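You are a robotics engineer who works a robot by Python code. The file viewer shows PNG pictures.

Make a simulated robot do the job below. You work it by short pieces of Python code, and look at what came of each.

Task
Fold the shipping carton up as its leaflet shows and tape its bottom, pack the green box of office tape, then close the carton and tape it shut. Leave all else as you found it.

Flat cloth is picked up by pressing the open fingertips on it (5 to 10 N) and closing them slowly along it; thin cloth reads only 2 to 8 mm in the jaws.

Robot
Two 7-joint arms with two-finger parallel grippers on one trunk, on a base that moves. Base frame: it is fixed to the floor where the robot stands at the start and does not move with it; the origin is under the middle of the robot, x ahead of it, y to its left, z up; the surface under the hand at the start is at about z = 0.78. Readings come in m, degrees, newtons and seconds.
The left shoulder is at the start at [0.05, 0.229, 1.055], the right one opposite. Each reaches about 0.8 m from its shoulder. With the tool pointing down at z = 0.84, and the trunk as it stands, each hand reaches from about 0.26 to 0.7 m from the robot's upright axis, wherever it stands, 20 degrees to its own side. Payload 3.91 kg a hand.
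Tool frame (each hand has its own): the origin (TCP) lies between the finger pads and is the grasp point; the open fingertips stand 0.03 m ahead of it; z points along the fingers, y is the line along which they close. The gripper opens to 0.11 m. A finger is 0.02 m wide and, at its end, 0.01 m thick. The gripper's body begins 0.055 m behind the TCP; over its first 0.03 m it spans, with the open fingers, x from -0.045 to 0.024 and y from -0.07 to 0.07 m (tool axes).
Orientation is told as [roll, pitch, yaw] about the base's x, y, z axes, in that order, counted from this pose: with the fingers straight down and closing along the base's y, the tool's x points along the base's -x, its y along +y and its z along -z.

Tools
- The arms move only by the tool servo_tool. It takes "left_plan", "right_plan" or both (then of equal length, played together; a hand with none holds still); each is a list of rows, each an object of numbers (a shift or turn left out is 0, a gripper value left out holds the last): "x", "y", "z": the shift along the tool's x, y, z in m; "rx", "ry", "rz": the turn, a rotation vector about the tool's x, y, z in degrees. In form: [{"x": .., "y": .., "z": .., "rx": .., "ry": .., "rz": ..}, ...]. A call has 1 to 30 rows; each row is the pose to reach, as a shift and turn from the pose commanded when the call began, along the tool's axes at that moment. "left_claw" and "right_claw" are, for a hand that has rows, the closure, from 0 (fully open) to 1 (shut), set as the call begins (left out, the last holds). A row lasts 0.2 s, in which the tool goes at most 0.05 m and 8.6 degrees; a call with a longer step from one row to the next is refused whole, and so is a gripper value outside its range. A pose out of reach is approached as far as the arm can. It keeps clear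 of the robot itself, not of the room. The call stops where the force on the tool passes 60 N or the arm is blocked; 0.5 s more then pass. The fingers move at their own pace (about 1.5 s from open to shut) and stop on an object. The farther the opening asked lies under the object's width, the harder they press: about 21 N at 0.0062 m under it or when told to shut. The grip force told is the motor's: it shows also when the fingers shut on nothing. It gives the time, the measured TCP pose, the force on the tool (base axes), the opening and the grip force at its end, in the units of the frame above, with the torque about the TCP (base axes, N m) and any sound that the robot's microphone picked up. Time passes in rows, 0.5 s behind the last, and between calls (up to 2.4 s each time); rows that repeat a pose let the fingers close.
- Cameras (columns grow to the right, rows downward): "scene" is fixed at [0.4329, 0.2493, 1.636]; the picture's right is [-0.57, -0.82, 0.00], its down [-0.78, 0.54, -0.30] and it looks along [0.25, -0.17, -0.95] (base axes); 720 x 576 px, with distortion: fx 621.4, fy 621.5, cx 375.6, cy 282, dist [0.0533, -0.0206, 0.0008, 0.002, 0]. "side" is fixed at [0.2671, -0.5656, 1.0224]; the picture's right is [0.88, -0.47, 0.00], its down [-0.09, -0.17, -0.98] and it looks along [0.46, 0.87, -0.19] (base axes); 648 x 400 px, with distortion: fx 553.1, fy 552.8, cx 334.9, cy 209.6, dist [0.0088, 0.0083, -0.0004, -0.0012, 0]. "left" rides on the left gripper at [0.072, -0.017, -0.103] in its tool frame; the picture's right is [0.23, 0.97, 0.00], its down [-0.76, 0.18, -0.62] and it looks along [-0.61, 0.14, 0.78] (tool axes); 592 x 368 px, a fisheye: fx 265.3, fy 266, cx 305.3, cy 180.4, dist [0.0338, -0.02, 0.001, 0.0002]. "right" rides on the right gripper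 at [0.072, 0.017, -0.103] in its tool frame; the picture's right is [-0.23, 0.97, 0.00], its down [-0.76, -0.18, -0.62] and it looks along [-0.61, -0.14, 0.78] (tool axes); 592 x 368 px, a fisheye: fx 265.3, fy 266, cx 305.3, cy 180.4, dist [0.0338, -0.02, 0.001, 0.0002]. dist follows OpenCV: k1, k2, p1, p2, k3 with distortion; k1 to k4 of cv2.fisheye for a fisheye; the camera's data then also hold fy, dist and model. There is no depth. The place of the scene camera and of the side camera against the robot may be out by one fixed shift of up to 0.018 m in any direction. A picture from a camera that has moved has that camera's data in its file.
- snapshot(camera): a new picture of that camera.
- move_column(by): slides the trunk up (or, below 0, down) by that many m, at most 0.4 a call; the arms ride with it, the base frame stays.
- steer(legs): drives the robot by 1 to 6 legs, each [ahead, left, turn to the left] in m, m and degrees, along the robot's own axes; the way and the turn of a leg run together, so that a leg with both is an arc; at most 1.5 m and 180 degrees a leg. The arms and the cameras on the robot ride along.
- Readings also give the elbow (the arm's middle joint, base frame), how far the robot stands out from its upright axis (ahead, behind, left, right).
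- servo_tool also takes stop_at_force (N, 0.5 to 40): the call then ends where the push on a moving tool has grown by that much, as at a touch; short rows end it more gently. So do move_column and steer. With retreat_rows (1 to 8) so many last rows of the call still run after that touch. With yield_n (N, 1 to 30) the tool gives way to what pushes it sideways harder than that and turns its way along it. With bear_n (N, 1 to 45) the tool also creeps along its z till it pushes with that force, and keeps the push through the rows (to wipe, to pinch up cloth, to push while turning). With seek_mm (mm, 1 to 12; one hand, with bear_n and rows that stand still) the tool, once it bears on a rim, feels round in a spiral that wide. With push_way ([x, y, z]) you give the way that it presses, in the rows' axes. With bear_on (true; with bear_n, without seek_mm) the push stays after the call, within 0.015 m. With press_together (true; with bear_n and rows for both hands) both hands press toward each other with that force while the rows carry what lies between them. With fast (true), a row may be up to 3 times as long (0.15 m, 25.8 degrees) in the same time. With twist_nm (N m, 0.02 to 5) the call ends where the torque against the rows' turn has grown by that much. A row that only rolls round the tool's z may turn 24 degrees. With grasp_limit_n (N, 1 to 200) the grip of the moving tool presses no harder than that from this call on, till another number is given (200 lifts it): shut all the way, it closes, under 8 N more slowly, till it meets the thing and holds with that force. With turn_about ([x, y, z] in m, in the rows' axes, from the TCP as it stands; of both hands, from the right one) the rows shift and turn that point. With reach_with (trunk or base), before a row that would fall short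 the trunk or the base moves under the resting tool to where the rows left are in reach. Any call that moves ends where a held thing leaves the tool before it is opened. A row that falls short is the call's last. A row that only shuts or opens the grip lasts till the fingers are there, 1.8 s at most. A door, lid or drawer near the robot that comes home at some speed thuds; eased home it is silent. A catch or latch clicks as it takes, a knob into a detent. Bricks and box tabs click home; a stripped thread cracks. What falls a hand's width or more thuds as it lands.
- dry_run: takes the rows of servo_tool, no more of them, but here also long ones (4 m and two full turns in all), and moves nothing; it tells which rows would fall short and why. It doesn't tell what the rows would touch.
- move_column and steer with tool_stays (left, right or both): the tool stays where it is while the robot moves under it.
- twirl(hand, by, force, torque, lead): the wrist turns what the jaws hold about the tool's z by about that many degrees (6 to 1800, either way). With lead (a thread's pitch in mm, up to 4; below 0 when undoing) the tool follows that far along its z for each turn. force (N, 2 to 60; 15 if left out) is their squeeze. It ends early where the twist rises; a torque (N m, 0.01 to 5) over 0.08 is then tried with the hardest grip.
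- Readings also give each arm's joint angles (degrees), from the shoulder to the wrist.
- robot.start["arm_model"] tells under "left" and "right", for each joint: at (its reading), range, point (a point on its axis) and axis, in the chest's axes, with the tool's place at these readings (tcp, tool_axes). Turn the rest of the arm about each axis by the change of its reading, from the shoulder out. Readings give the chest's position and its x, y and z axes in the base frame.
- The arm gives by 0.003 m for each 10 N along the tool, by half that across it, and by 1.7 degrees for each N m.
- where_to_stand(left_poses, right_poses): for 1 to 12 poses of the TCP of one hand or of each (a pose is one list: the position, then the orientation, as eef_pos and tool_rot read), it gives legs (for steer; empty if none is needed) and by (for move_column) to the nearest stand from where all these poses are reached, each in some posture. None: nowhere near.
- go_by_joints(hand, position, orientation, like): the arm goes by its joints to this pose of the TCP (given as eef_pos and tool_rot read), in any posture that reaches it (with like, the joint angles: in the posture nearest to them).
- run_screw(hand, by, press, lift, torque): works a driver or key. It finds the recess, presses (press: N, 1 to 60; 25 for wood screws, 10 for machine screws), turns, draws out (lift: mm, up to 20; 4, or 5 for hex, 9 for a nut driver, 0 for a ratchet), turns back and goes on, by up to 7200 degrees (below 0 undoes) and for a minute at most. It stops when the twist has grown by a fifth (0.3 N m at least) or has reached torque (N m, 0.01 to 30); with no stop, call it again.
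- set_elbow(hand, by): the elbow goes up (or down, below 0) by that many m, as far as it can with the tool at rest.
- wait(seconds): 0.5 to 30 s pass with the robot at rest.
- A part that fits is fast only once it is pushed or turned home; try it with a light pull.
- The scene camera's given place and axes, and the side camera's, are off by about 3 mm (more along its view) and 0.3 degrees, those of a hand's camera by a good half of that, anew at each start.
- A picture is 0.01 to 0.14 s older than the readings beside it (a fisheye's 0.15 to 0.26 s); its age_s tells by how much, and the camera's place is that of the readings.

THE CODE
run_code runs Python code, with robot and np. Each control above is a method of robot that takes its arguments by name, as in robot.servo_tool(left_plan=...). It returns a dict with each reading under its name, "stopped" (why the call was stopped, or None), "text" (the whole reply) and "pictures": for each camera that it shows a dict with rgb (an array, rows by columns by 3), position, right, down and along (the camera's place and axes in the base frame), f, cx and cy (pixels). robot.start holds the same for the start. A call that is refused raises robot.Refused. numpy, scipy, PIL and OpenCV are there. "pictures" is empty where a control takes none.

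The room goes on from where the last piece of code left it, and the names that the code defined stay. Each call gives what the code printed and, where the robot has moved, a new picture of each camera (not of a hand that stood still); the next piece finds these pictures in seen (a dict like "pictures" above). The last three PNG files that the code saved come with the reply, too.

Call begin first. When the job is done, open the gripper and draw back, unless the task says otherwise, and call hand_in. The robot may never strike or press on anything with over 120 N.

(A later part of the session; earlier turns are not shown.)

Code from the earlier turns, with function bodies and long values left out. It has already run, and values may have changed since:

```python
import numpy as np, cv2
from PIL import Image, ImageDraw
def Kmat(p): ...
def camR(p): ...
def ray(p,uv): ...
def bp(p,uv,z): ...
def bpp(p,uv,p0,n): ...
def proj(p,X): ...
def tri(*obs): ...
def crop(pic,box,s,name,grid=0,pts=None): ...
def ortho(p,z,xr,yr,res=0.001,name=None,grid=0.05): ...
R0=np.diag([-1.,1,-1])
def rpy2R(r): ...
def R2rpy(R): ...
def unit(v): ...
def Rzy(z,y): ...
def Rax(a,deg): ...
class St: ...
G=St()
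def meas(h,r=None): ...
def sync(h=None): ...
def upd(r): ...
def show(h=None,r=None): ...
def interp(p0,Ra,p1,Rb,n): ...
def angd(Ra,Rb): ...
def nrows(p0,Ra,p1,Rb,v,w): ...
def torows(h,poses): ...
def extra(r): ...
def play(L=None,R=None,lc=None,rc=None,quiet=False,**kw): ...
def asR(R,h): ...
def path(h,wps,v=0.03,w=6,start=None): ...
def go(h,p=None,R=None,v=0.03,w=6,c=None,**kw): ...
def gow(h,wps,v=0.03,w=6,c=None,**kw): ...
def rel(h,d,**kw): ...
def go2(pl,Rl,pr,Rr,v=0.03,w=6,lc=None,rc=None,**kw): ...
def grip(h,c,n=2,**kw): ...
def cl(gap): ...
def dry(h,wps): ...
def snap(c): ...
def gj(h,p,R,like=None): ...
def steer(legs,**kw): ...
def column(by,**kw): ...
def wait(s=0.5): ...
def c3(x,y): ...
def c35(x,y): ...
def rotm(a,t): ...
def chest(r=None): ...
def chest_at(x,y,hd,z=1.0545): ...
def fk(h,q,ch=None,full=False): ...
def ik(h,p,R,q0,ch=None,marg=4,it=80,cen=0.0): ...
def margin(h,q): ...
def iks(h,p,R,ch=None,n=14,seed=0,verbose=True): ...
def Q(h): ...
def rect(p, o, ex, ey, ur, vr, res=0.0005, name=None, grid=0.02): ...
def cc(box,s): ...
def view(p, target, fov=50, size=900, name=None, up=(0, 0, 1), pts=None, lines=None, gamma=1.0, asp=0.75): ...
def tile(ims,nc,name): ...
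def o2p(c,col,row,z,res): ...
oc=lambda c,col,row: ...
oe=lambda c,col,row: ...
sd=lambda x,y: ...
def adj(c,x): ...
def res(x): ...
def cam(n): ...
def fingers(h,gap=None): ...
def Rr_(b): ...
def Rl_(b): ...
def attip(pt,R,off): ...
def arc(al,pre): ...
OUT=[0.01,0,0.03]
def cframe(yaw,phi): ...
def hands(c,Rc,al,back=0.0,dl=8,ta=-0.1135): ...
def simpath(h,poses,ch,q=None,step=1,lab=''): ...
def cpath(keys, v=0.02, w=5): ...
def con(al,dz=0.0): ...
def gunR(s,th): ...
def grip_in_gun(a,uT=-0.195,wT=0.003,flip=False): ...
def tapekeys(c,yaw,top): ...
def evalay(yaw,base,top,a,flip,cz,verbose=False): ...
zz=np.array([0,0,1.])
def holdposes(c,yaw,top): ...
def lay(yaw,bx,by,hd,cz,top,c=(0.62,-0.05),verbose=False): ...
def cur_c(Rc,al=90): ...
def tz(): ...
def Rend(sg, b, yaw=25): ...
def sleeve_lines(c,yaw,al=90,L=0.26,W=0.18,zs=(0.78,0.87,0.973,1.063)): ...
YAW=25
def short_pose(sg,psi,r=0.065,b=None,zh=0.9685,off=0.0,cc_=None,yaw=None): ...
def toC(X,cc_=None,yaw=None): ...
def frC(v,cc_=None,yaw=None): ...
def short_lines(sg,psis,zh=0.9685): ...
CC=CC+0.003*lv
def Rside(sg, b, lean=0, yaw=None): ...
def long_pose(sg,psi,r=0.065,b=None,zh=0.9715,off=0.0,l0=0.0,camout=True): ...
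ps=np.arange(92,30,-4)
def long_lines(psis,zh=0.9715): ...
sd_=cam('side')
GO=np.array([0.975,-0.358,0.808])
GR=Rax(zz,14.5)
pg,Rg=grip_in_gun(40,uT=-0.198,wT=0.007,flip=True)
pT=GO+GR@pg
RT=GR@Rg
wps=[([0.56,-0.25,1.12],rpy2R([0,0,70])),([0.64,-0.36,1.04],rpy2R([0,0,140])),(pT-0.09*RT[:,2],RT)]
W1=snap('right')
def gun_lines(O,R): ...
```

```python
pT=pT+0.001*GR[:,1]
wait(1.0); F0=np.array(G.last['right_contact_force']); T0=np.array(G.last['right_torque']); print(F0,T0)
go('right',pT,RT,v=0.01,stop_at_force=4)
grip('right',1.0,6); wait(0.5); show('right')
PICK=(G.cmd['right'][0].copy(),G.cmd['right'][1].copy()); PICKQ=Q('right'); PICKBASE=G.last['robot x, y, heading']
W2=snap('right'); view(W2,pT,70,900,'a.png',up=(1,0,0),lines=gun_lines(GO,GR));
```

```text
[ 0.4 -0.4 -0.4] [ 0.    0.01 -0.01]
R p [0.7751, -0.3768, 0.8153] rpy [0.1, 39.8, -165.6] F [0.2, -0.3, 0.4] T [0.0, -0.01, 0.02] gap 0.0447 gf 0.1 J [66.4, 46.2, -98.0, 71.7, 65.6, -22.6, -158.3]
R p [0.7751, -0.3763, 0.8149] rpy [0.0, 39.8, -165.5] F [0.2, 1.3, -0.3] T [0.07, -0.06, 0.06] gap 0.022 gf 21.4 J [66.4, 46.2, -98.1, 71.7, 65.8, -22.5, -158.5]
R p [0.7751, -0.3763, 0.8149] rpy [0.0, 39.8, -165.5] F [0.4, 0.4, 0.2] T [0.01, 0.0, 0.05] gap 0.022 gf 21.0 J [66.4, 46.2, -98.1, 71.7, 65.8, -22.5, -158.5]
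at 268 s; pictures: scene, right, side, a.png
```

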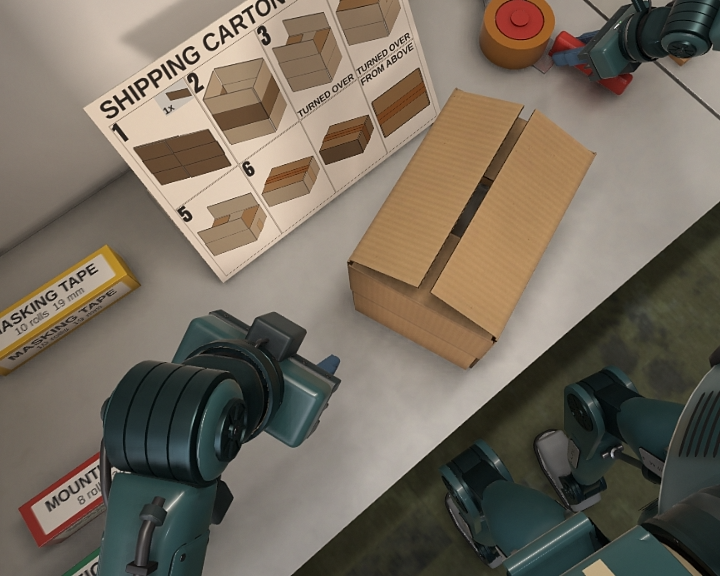

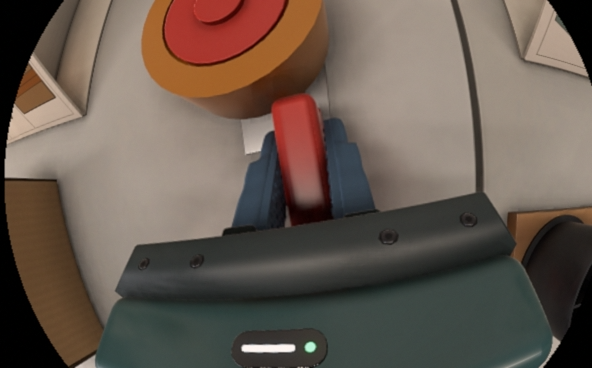

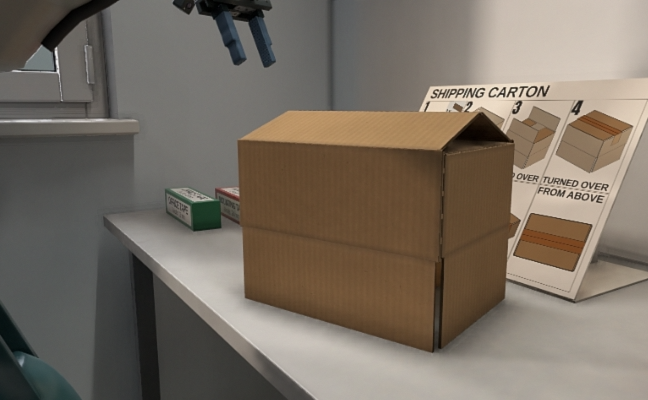

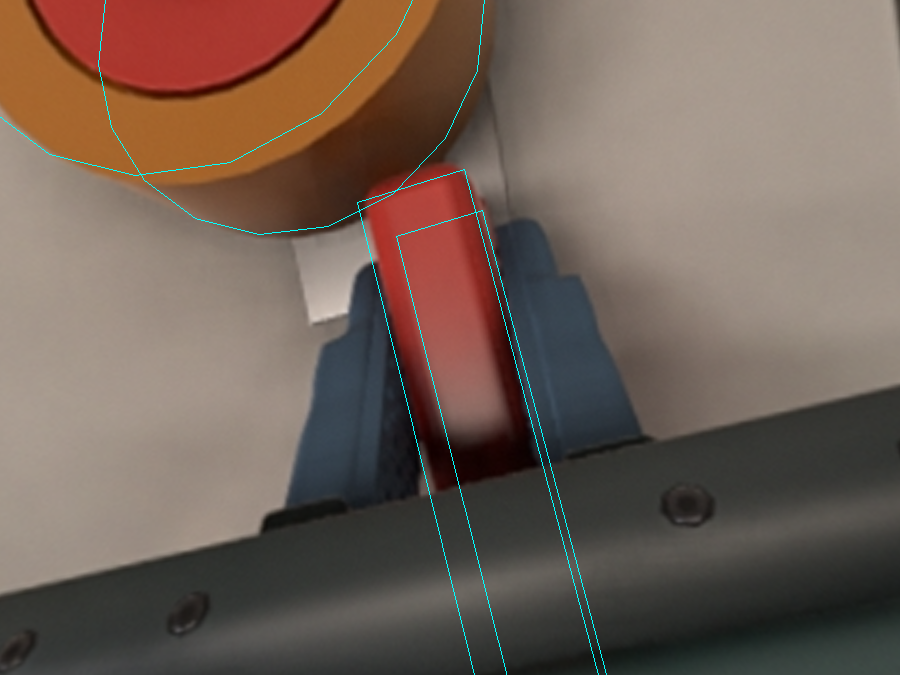

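```python
rel('right',[0,0,0.025],v=0.004); wait(1.5); show('right')
W3=snap('right')
def diffimg(A,B,box,s,name):
    a_=np.array(Image.fromarray(A['rgb']).crop(box)); b_=np.array(Image.fromarray(B['rgb']).crop(box))
    ea=cv2.Canny(cv2.resize(a_,None,fx=s,fy=s,interpolation=cv2.INTER_CUBIC),25,60); o=cv2.resize(b_,None,fx=s,fy=s,interpolation=cv2.INTER_CUBIC); o[ea>0]=(0,255,255); Image.fromarray(o).save(name)
diffimg(W2,W3,(130,0,400,230),3,'a.png')
```

```text
R p [0.7761, -0.3776, 0.8384] rpy [-0.2, 39.9, -165.6] F [0.6, 0.2, -3.2] T [-0.13, 0.36, -0.04] gap 0.022 gf 20.4 J [68.6, 48.1, -97.3, 75.2, 65.7, -25.3, -157.8]
R p [0.7762, -0.3773, 0.8384] rpy [-0.2, 39.9, -165.6] F [0.2, 0.5, -4.6] T [-0.13, 0.31, 0.01] gap 0.022 gf 20.9 J [68.6, 48.1, -97.3, 75.2, 65.7, -25.3, -157.8]
at 271 s; pictures: scene, right, side, a.png
```

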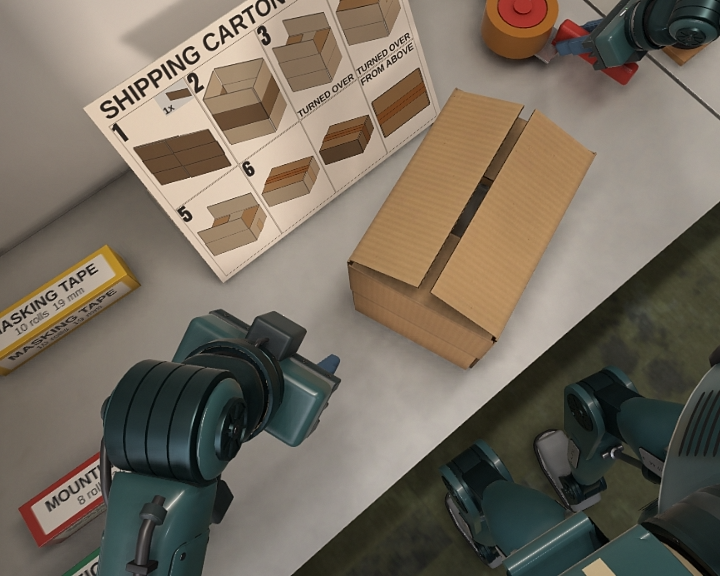

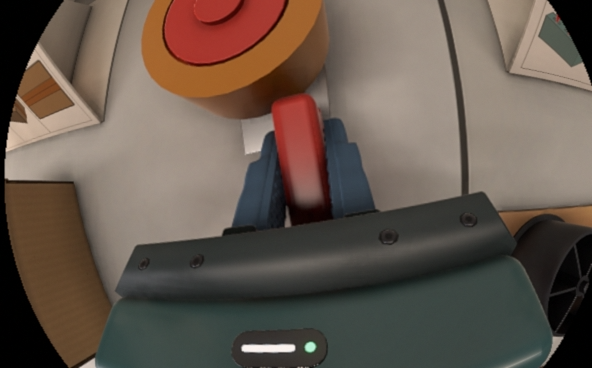

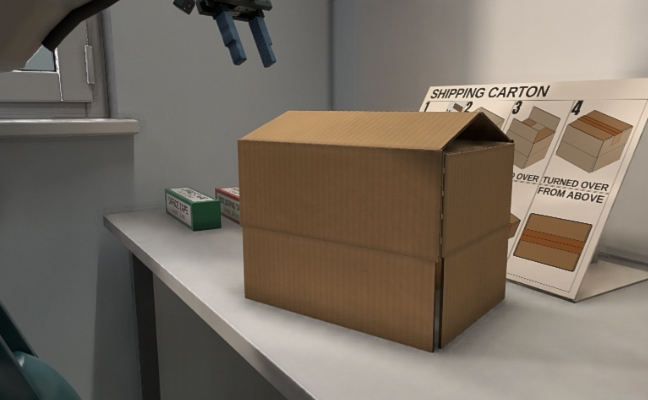

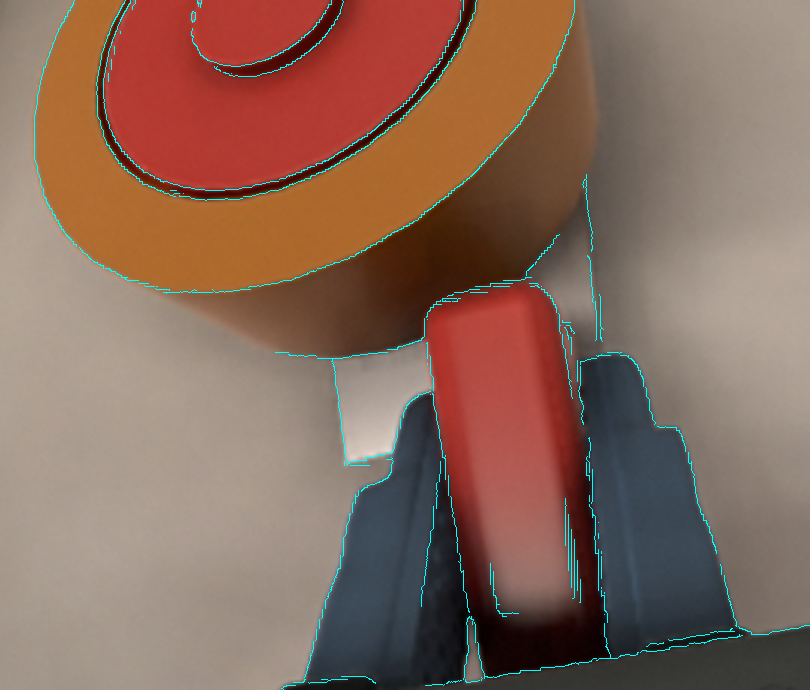

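```python
sv=Rax(zz,YAW)@np.array([0,1.,0])
def gun2tool(O,R): return np.array(O)+R@pg,R@Rg
def tool2gun(p,R): Rgn=R@Rg.T; return p-Rgn@pg,Rgn
gow('right',[([0.74,-0.38,0.93],RT),([0.66,-0.37,1.13],RT)],v=0.025,quiet=True)
pw,Rw=gun2tool(frC([0,-0.26,0.96]),gunR(sv,-10)); print(pw,R2rpy(Rw))
Rm=RT@Rax(zz,-90); 
for R_ in (RT@Rax(zz,-90),RT@Rax(zz,90)): print(tool2gun(np.array([0.66,-0.36,1.15]),R_)[0], ik('right',np.array([0.66,-0.36,1.15]),R_,Q('right'))[0].round(0))
print(Q('right'))
```

```text
[ 0.7439 -0.3229  1.1496] [ 15.3398 -48.9735  13.3079]
[ 0.7287 -0.1902  1.0683] [ 139.   50. -143.  131.   39.  -50. -168.]
[ 0.7564 -0.4871  1.0285] [ 96.  72. -79. 116.  81. -68. -62.]
[  95.5   74.4  -82.5  117.5   80.3  -64.1 -153.3]
at 274 s; pictures: scene, right, side
```

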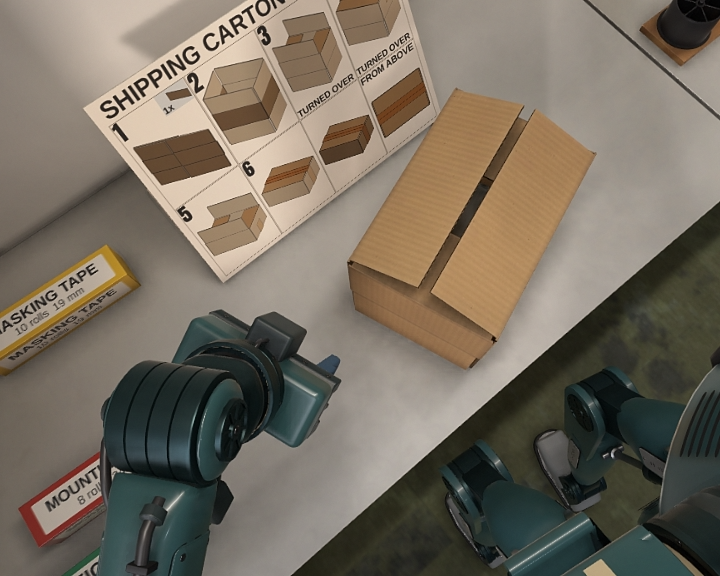

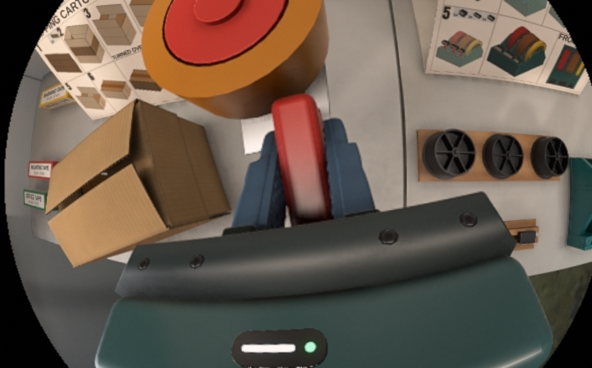

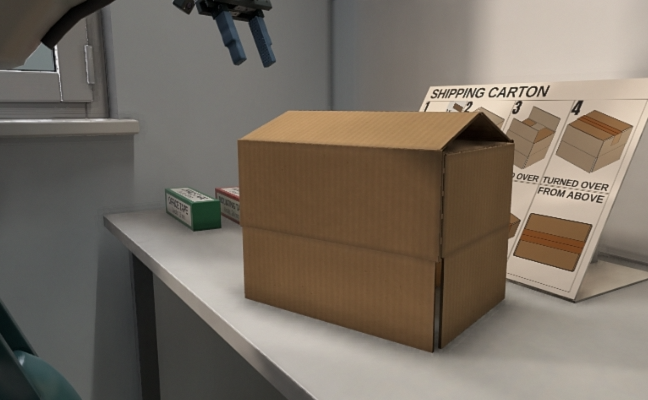

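```python
pw,Rw=gun2tool(frC([0,-0.21,1.0]),gunR(sv,-5))
wps=[([0.66,-0.36,1.16],RT@Rax(zz,90)),([0.68,-0.32,1.19],Rw),(pw,Rw)]
dry('right',wps)
gow('right',wps,v=0.025,w=6); wait(1.0); show('right')
GWF=np.array(G.last['right_contact_force'])
sd_=cam('side'); sc=cam('scene'); Lc=snap('left')
O_,R_=tool2gun(*meas('right'))
view(sd_,O_+[0,0,0.02],24,900,'a.png',lines=gun_lines(O_,R_)); diffimg(W2,snap('right'),(130,0,400,230),2.5,'b.png')
view(sc,frC([0,-0.03,0.97]),34,1000,'c.png',up=(1,0,0),lines=sleeve_lines(CC,YAW,L=0.263,W=0.183,zs=(0.78,0.972)));
```

```text
every row is in reach
R p [0.7152, -0.263, 1.1912] rpy [7.5, -49.8, 19.1] F [-0.6, -0.6, -4.9] T [0.02, 0.04, 0.0] gap 0.022 gf 20.7 J [98.2, 57.6, -79.3, 108.6, 83.3, -57.6, 27.5]
R p [0.7152, -0.2631, 1.1911] rpy [7.4, -49.8, 19.1] F [-0.4, 0.3, -3.8] T [0.05, 0.05, 0.0] gap 0.022 gf 21.2 J [98.2, 57.6, -79.3, 108.6, 83.3, -57.6, 27.5]
at 283 s; pictures: scene, right, side, a.png, b.png, c.png
```

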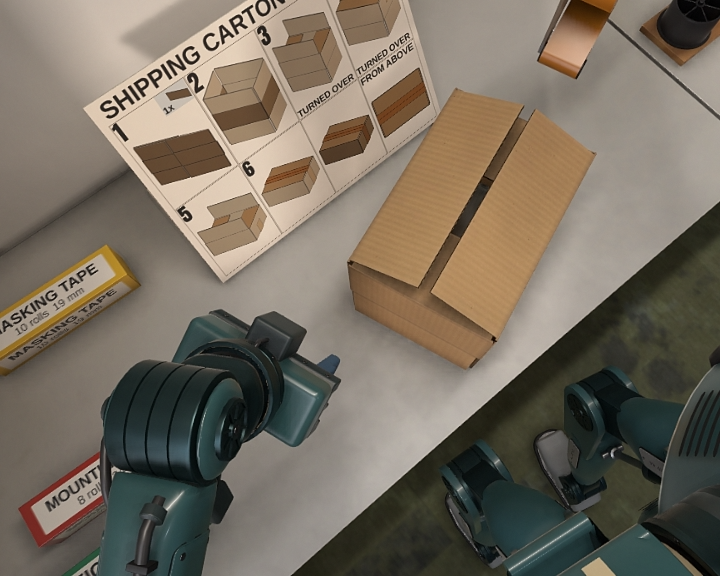

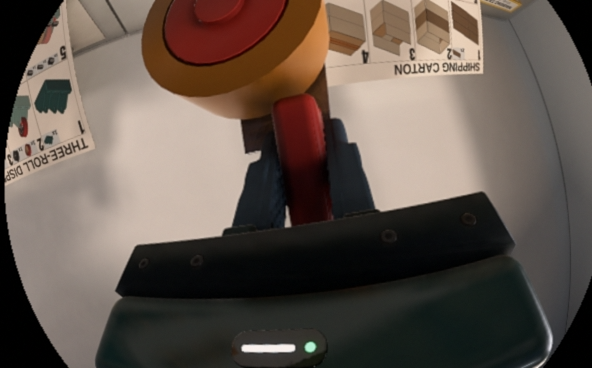

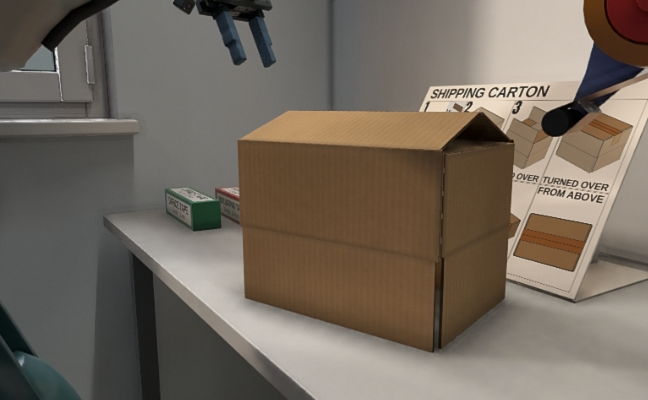

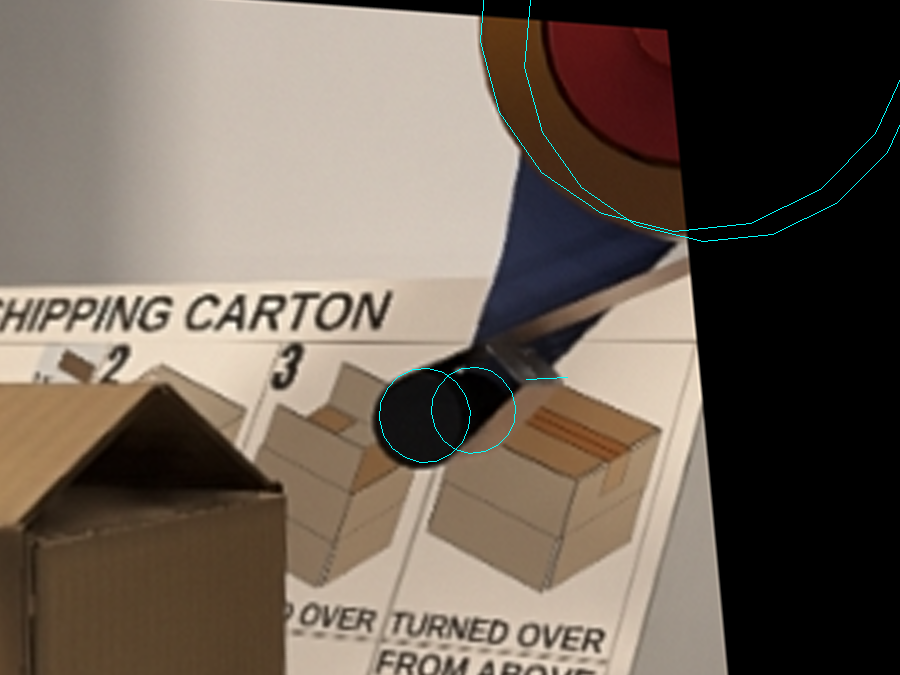

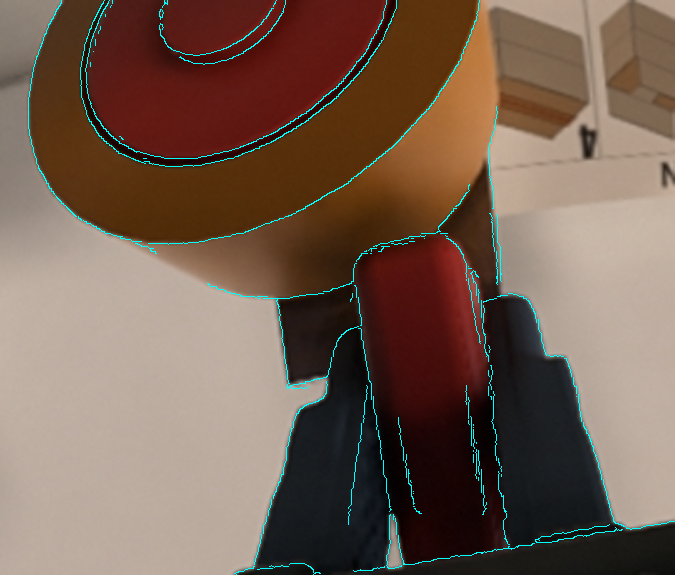

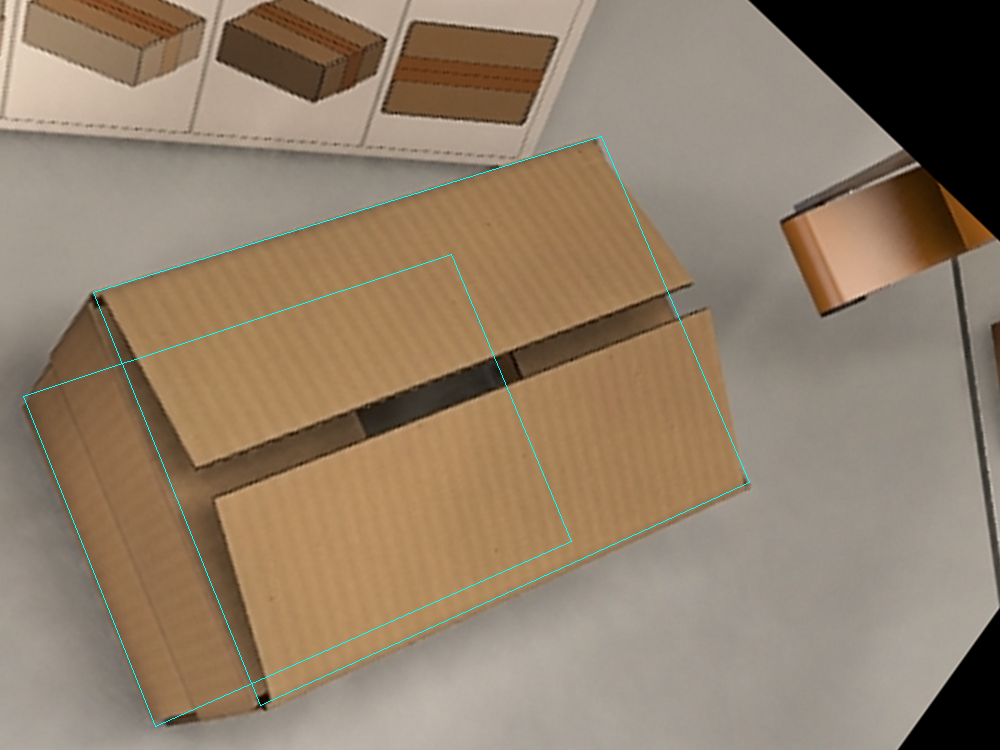

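```python
TOP=0.973
def gpose(l,z,th,k=0.0): return gun2tool(frC([k,l,z]),gunR(Rax(zz,YAW)@np.array([0,1.,0]),th))
def H1(l=0.05,dz=0.0,lean=25,k=0.0):
    R=Rend(1,lean,YAW); return attip(frC([k,l,TOP+dz]),R,OUT),R
def H2(l=0.03,dz=0.0,lean=20,out=15,k=0.068):
    s=Rax(zz,YAW)@np.array([0,1.,0]); kk=Rax(zz,YAW)@np.array([1.,0,0])
    z2=-unit(zz+np.tan(np.radians(lean))*s+np.tan(np.radians(out))*kk); R=Rzy(z2,s)
    if R[:,0]@kk<0: R=Rzy(z2,-s)
    return frC([k,l,TOP+dz])-0.03*z2,R
def lay2(bx,by,hd,cz,verbose=False,ph=None):
    ch=chest_at(bx,by,hd,cz); sc_=[]; q=np.array([80,50,-60,70,100,-60,-20.]); wrx=9
    K=[(-0.16,TOP-0.055,-25),(-0.14,TOP+0.008,-10),(0,TOP+0.012,0),(0.13,TOP+0.012,35),(0.144,TOP-0.07,55),(0.144,TOP-0.07,30)]
    Hs=[H1(),H2(dz=0.02),H2()]
    if ph==1: K=K[:3]
    if ph==2: K=K[2:]; Hs=Hs[1:]
    for l,z,th in K:
        q,e,a_=ik('right',*gpose(l,z,th),q,ch,cen=10,it=24,marg=0); P_=fk('right',q,ch,True)[2]
        sc_.append(min(margin('right',q),q[3]-15)-1000*e-a_); wr=ch[1].T@(P_[5]-ch[0]); wrx=min(wrx,wr[0])
        if verbose: print('  R',q.round(0),round(e,3),'wr',wr.round(2),'el',P_[3].round(2))
    q=np.array([90,30,-80,70,90,-80,-30.]); ey=0
    for p,R in Hs:
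        q,e,a_=ik('left',p,R,q,ch,cen=10,it=24,marg=0); P_=fk('left',q,ch,True)[2]; ey=max(ey,P_[3][1])
        sc_.append(min(margin('left',q),q[3]-15)-1000*e-a_)
        if verbose: print('  L',q.round(0),round(e,3),'wr',P_[5].round(2),'el',P_[3].round(2))
    return min(sc_),wrx,ey
for ph in (None,1,2):
    out=[]
    for bx in (0.06,0.09,0.12,0.15):
        for by in (0.0,0.06,0.12,0.18,0.24,0.30):
            for hd in (-10,0,10):
                for cz in (1.08,1.15,1.22): out.append((*lay2(bx,by,hd,cz,ph=ph),bx,by,hd,cz))
    out.sort(key=lambda r:-r[0]); print(ph)
    for r in out[:8]: print(np.round(r,2))
```

```text
None
[9.03 0.19 0.38 0.12 0.18 0.   1.08]
[8.89 0.16 0.39 0.15 0.18 0.   1.08]
[  6.32   0.17   0.39   0.12   0.18 -10.     1.08]
[  6.2    0.15   0.39   0.15   0.24 -10.     1.08]
[6.13 0.19 0.39 0.12 0.18 0.   1.15]
[  5.91   0.15   0.4    0.15   0.24 -10.     1.15]
[ 5.46  0.18  0.38  0.15  0.12 10.    1.08]
[4.94 0.22 0.37 0.09 0.12 0.   1.08]
1
[ 36.8    0.42   0.38   0.09   0.06 -10.     1.22]
[ 35.42   0.41   0.37   0.09   0.   -10.     1.22]
[ 33.29   0.44   0.36   0.06   0.   -10.     1.22]
[ 33.21   0.4    0.39   0.12   0.12 -10.     1.15]
[ 32.09   0.39   0.39   0.12   0.06 -10.     1.15]
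[32.09  0.4   0.36  0.09  0.    0.    1.22]
[ 31.54   0.39   0.39   0.12   0.06 -10.     1.22]
[ 31.04   0.38   0.38   0.12   0.   -10.     1.22]
2
[ 15.06   0.18   0.35   0.12   0.24 -10.     1.08]
[ 10.9    0.18   0.36   0.12   0.24 -10.     1.15]
[ 10.34   0.15   0.38   0.15   0.24 -10.     1.08]
[9.07 0.19 0.32 0.12 0.18 0.   1.08]
[8.88 0.16 0.35 0.15 0.18 0.   1.08]
[  8.48   0.21   0.32   0.09   0.24 -10.     1.15]
[  8.19   0.2    0.34   0.09   0.18 -10.     1.08]
[  7.88   0.23   0.31   0.06   0.18 -10.     1.22]
at 283 s; pictures: none, as the robot has not moved
```

```python
def goto_base(x,y,hd,**kw):
    bx,by,bh=G.last['chest position'][0],G.last['chest position'][1],np.degrees(np.arctan2(G.last['chest axes'][0][1],G.last['chest axes'][0][0]))
    d=Rax(zz,-bh)@np.array([x-bx,y-by,0]); 
    return steer([[float(d[0]),float(d[1]),float(hd-bh)]],**kw)
old=dict(G.cmd); print(old['left'][0],old['right'][0])
goto_base(0.12,0.10,-8,tool_stays='both'); show()
column(1.16-G.last['chest position'][2],tool_stays='both'); show()
print(G.last['stands out'],G.last['left_elbow'])
```

```text
[0.56 0.24 1.1 ] [ 0.7156 -0.2624  1.1945]
None [0.1235, 0.0991, -8.2] [0.1245, 0.0995, 1.2096]
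L p [0.5607, 0.2388, 1.0978] rpy [0.3, -25.0, -65.2] F [-0.1, 1.0, 0.6] T [-0.01, 0.01, 0.03] gap 0.0504 gf 0.0 J [90.8, 66.0, -78.6, 123.2, 96.5, -75.0, 0.9]
R p [0.7155, -0.2658, 1.1927] rpy [7.7, -49.7, 18.9] F [0.3, 0.0, -3.7] T [0.04, 0.02, -0.01] gap 0.022 gf 20.9 J [92.5, 53.2, -74.3, 77.4, 99.4, -58.8, -8.3]
None [0.1248, 0.1004, 1.1631]
L p [0.5608, 0.2391, 1.0978] rpy [0.3, -25.0, -65.2] F [0.8, -0.5, 0.2] T [0.02, -0.02, 0.0] gap 0.0504 gf 0.1 J [96.6, 64.2, -75.8, 120.4, 102.3, -80.8, 1.4]
R p [0.7156, -0.2657, 1.1929] rpy [7.7, -49.8, 19.2] F [0.2, 0.2, -4.3] T [0.05, 0.05, 0.01] gap 0.022 gf 20.1 J [98.2, 50.8, -73.9, 73.3, 100.7, -64.2, -8.1]
[0.672, 0.295, 0.565, 0.522] [0.3961, 0.5654, 1.1846]
at 288 s; pictures: scene, side
```

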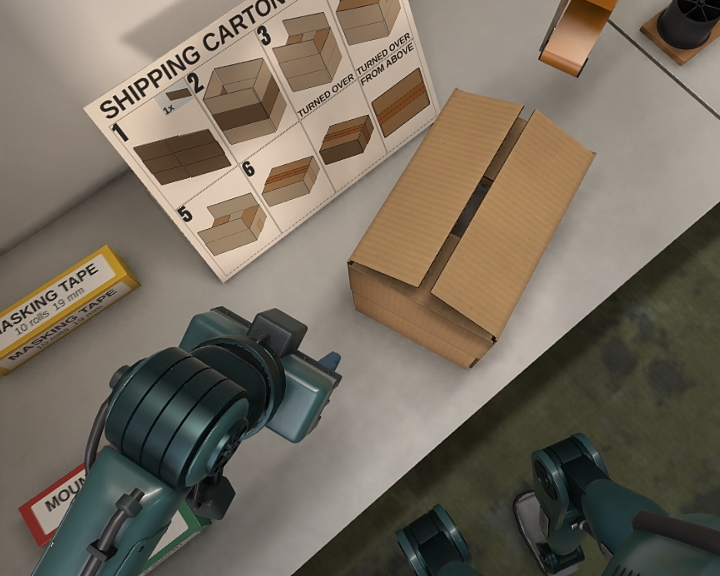

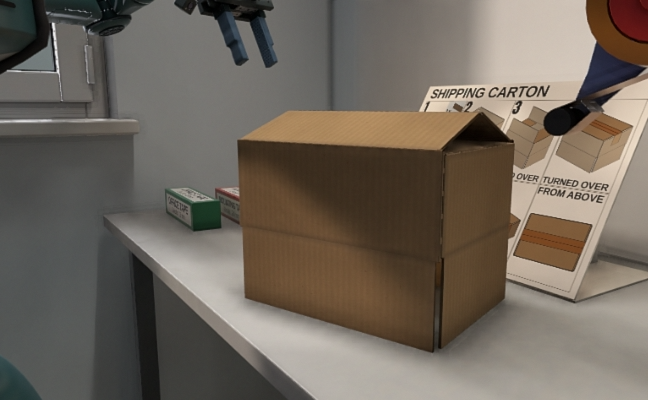

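```python
gow('left',[H1(0.10,0.08),H1(0.05,0.035)],c=cl(0.06),quiet=True)
go('left',*H1(0.05,-0.001),v=0.005,quiet=True); wait(0.5); show('left')
def pressz(h,Ft,base=0.0,k=1200.,n=4,tol=1.2):
    for i in range(n):
        f=G.last[h+'_contact_force'][2]-base
        if abs(f-Ft)<tol: break
        rel(h,[0,0,float(np.clip(-(Ft-f)/k,-0.005,0.005))],v=0.003,quiet=True); wait(0.5)
pressz('left',16); show('left')
sd_=cam('side'); view(sd_,frC([0,-0.08,0.95]),24,1000,'a.png',lines=sleeve_lines(CC,YAW,L=0.263,W=0.183,zs=(0.972,)));
```

```text
!! left off by [0.0002 0.0002 0.0047] 0.4
L p [0.5904, 0.0233, 1.0081] rpy [0.3, -25.3, -65.3] F [0.9, -0.8, 6.6] T [-0.04, -0.03, 0.03] gap 0.0599 gf 0.2 J [89.8, 25.2, -86.7, 102.0, 81.4, -69.4, 21.2]
  !! left off by [-0.0006 -0.0008  0.0064] 0.4
  !! left off by [-0.0006 -0.0006  0.011 ] 0.7
  !! left off by [-0.0006 -0.0006  0.0094] 0.6
  !! left off by [-0.0007 -0.0006  0.0105] 0.6
L p [0.5894, 0.0225, 1.0045] rpy [0.1, -25.6, -65.1] F [0.4, 1.5, 17.4] T [-0.04, 0.03, -0.03] gap 0.0599 gf 0.0 J [89.2, 25.4, -86.7, 102.1, 80.8, -68.9, 21.1]
at 297 s; pictures: scene, left, side, a.png
```

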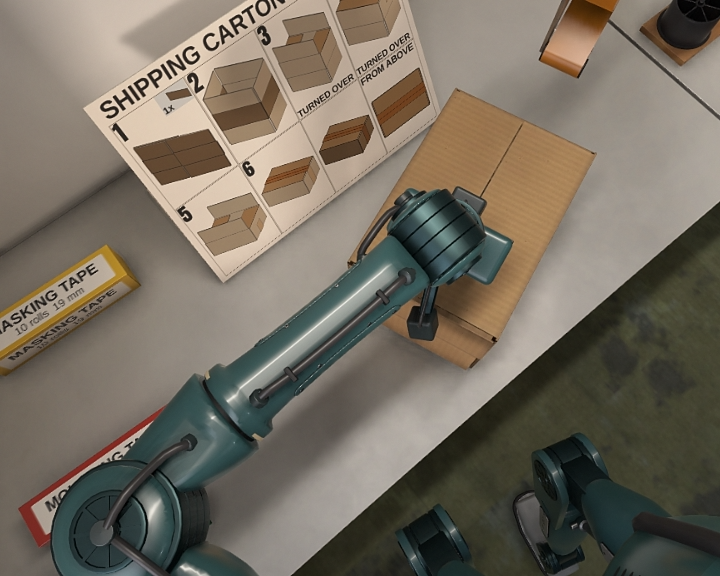

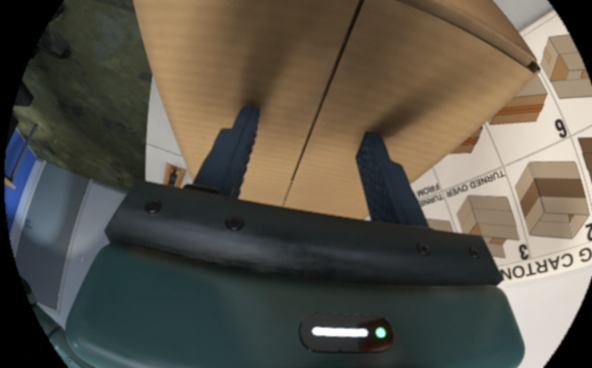

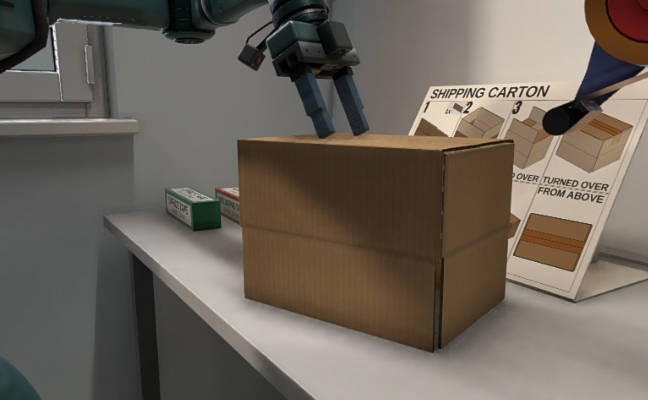

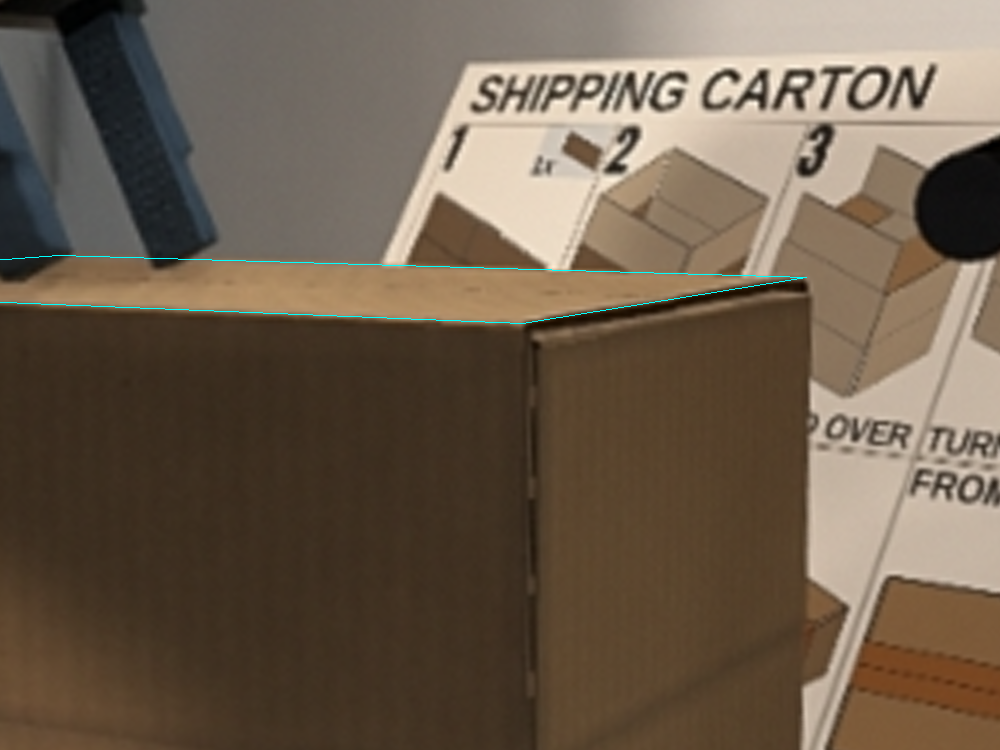

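```python
G.offwarn=False
src=open('lib2.py').read().replace("if e>0.004 or ea>2: print","if e>0.014 or ea>3: print").replace("if e>0.02 or ea>8","if e>0.03 or ea>8")
open('lib2.py','w').write(src); exec(src[src.index('def extra'):src.index('def asR')])
GW=np.array([0,0,-4.1])
def gstate(lab='',w=0.5):
    if w: wait(w)
    O_,R_=tool2gun(*meas('right')); Oc,Rc_=tool2gun(*G.cmd['right']); Rk=Rax(zz,YAW)
    th=np.degrees(np.arctan2(-R_[:,0]@Rk[:,1],-R_[2,0]))
    print(lab,'roller',toC(O_).round(4),'cmd',toC(Oc).round(4),'th %.1f'%th,'F(k,l,z)',((np.array(G.last['right_contact_force'])-GW)@Rk).round(1),'T',(np.array(G.last['right_torque'])@Rk).round(2),'gap',G.last['right_finger_gap'],'| L F',(np.array(G.last['left_contact_force'])@Rk).round(1))
def gpath(keys,v=0.005,w=2.5,k=0.0):
    out=[]
    for A,B in zip(keys[:-1],keys[1:]):
        A=np.array(A,float);B=np.array(B,float); n=int(np.ceil(max(np.hypot(*(B-A)[:2])/v,abs(B[2]-A[2])/w,1)-1e-6))
        out+=[gpose(*(A+(B-A)*t),k=k) for t in np.arange(1,n+1)/n]
    return out
def gcur():
    O_,R_=tool2gun(*G.cmd['right']); c_=toC(O_); return np.array([c_[1],c_[2],np.degrees(np.arctan2(-R_[:,0]@Rax(zz,YAW)[:,1],-R_[2,0]))])
def gto(*keys,v=0.005,w=2.5,**kw): return play(R=gpath([gcur()]+list(keys),v,w,k=GK),quiet=True,**kw)
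def glook(name='a.png',fov=16,cam_='side'):
    c=cam(cam_); O_,R_=tool2gun(*meas('right')); return view(c,O_,fov,900,name,up=(0,0,1) if cam_!='scene' else (1,0,0))
GK=0.0
gto((-0.18,0.95,-30),(-0.156,0.924,-35),v=0.012,w=4); gstate('standoff')
r=gto((-0.136,0.924,-35),v=0.001,stop_at_force=2.5); gstate('touch')
glook();
```

```text
standoff roller [ 0.001  -0.1564  0.9249] cmd [ 0.    -0.156  0.924] th -34.9 F(k,l,z) [ 0.4  0.7 -0.4] T [-0.13  0.02  0.  ] gap 0.022 | L F [ 0.7  0.4 17.9]
  >> stopped in row 11 (right hand): the force on the tool changed by as much as was asked; the commanded pose now lies on the row's line, as far along as the tool got
  STOPPED: stopped in row 11 (right hand): the force on the tool changed by as much as was asked; the commanded pose now lies on the row's line, as far along as the tool got
touch roller [-0.0013 -0.1492  0.923 ] cmd [ 0.     -0.1484  0.924 ] th -34.8 F(k,l,z) [-0.1 -0.9  0.7] T [-0.18  0.02  0.  ] gap 0.022 | L F [0.1 1.7 5.4]
at 303 s; pictures: scene, right, side, a.png
```

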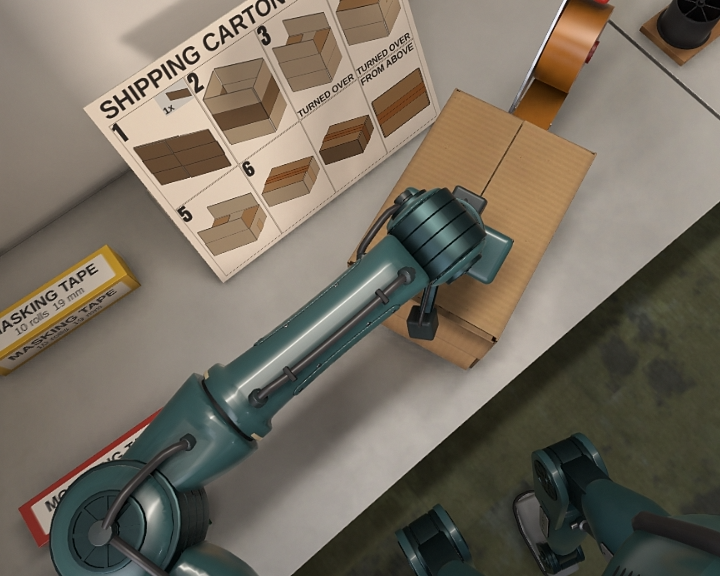

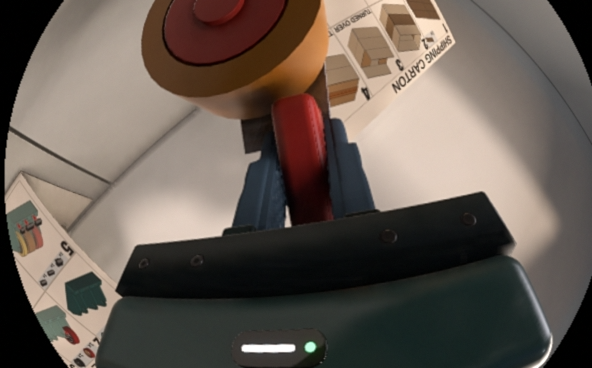

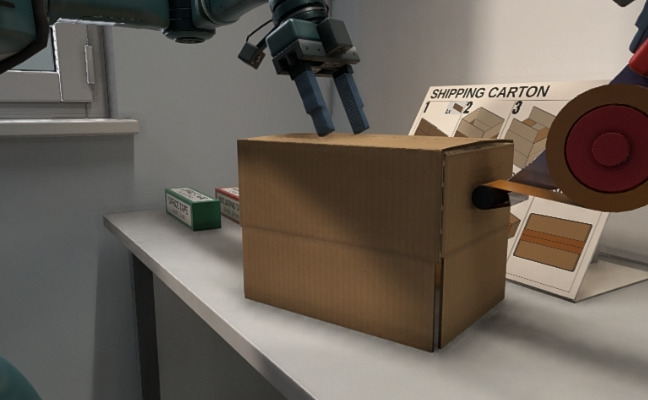

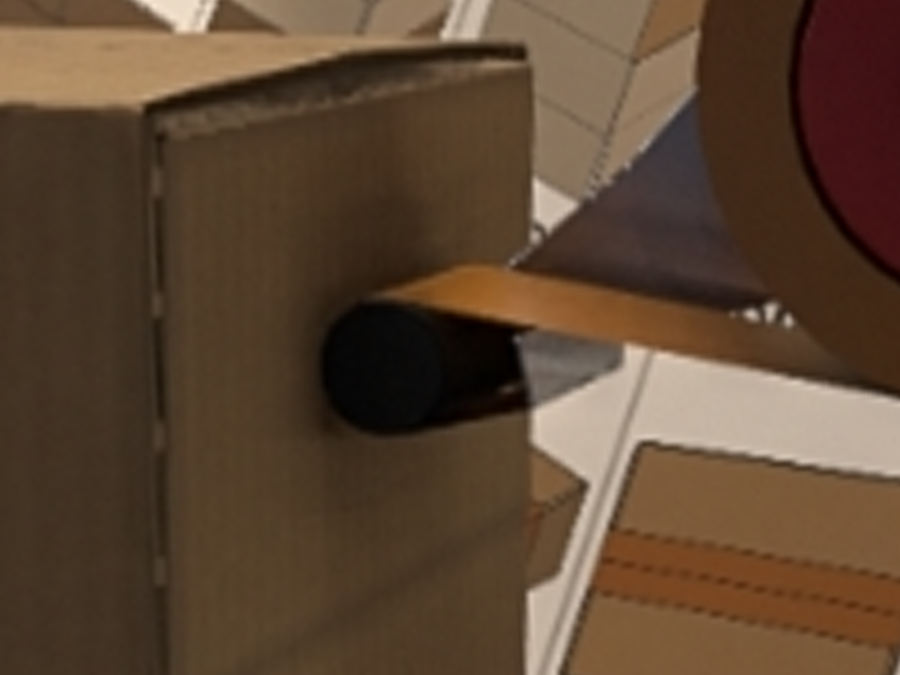

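```python
m=meas('left'); G.cmd['left']=(np.array([G.cmd['left'][0][0],G.cmd['left'][0][1],m[0][2]-0.0035]),G.cmd['left'][1])
pressz('left',17,k=1500.); show('left')
for l_ in (-0.1465,-0.1445,-0.1425,-0.1405,-0.1385,-0.1365):
    gto((l_,0.924,-35),v=0.002); gstate()
    if (np.array(G.last['right_torque'])@Rax(zz,YAW))[0]<-0.6: break
glook();
```

```text
L p [0.5898, 0.0234, 1.0041] rpy [0.1, -26.2, -65.2] F [-2.2, 4.5, 16.3] T [0.02, 0.13, -0.01] gap 0.0601 gf 0.1 J [88.9, 25.7, -86.4, 102.3, 80.5, -68.7, 21.0]
  >> heard: rip
 roller [-0.0019 -0.1489  0.9224] cmd [-0.     -0.1465  0.924 ] th -34.2 F(k,l,z) [-0.2 -3.9  0.6] T [-0.62 -0.05 -0.01] gap 0.022 | L F [-0.1  4.3 16.8]
at 307 s; pictures: scene, side, a.png
```

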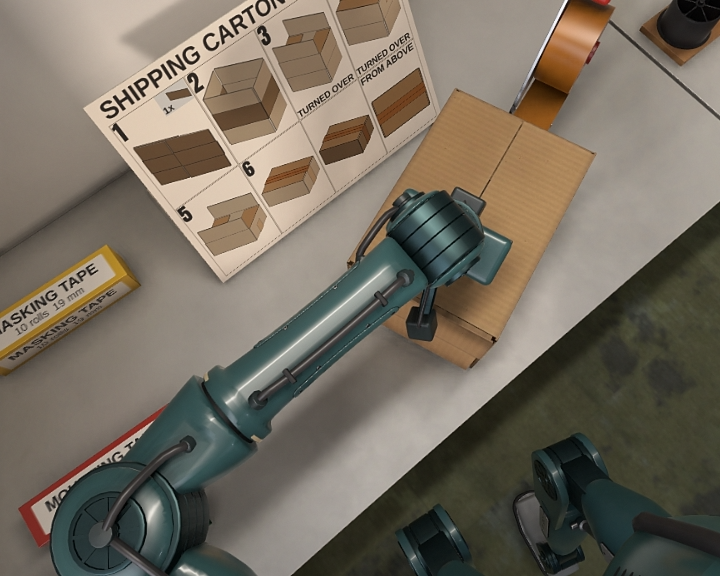

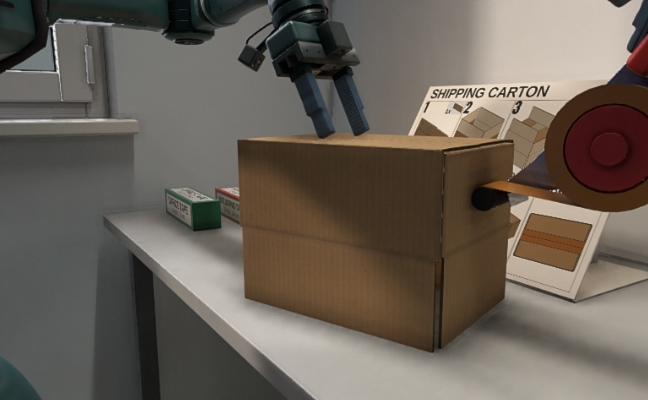

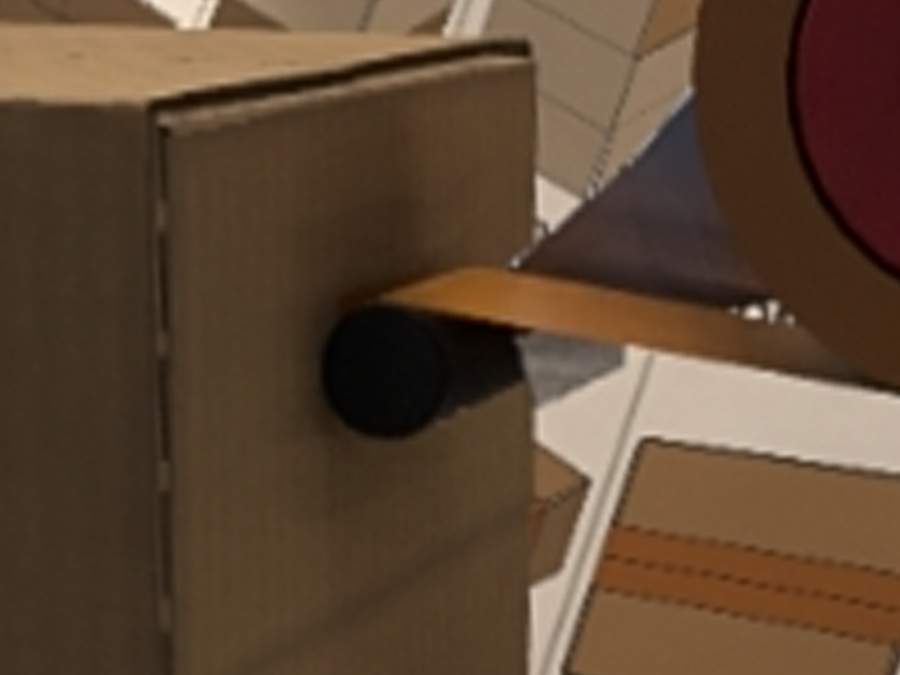

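```python
def avgcam(n,N=5):
    c=cam(n); acc=c['rgb'].astype(float)
    for i in range(N-1): acc+=snap(n)['rgb']
    c=dict(c); c['rgb']=(acc/N).astype(np.uint8); return c
def enh(name,lo=2,hi=98):
    a_=np.array(Image.open(name)).astype(float); l_,h_=np.percentile(a_,[lo,hi]); Image.fromarray(np.clip((a_-l_)/(h_-l_)*255,0,255).astype(np.uint8)).save(name)
sd_=avgcam('side')
kv=Rax(zz,YAW)@np.array([1.,0,0])
rect(sd_,frC([0,-0.1335,0]),kv,zz,(-0.085,0.085),(0.80,0.985),0.00025,'a.png',0.02); enh('a.png',1,90)
crop(sd_,(440,130,530,280),7,'b.png'); enh('b.png',1,70)
```

```text
at 307 s; pictures: a.png, b.png
```

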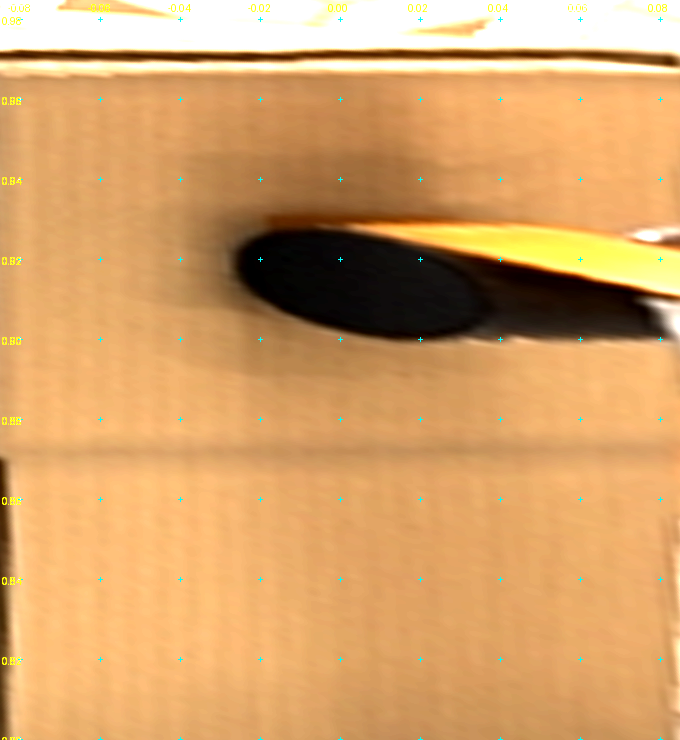

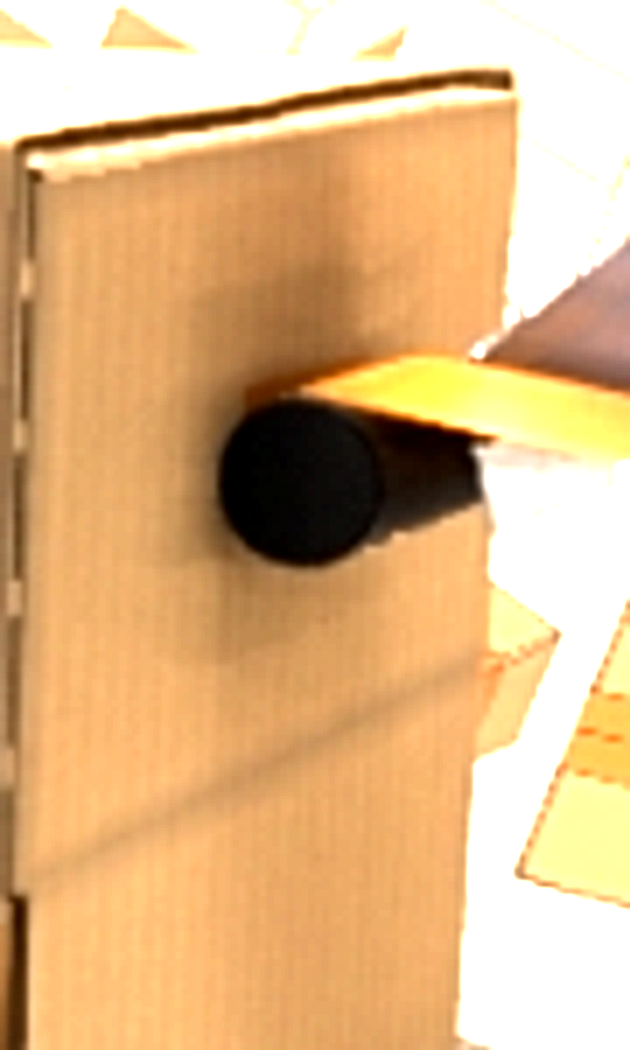

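```python
gto((-0.1465,0.934,-33),v=0.003); gstate()
gto((-0.1465,0.946,-30),v=0.003); gstate()
glook();
```

```text
roller [-0.0032 -0.1467  0.9313] cmd [-0.     -0.1465  0.934 ] th -32.2 F(k,l,z) [ 0.4 -3.7 -0.3] T [-0.61 -0.03 -0.02] gap 0.022 | L F [-0.9  4.7 16.9]
 roller [-0.0029 -0.1484  0.9449] cmd [-0.     -0.1465  0.946 ] th -29.2 F(k,l,z) [ 0.2 -2.3 -0.3] T [-0.5   0.02  0.06] gap 0.022 | L F [ 0.   5.3 16.7]
at 310 s; pictures: scene, right, side, a.png
```

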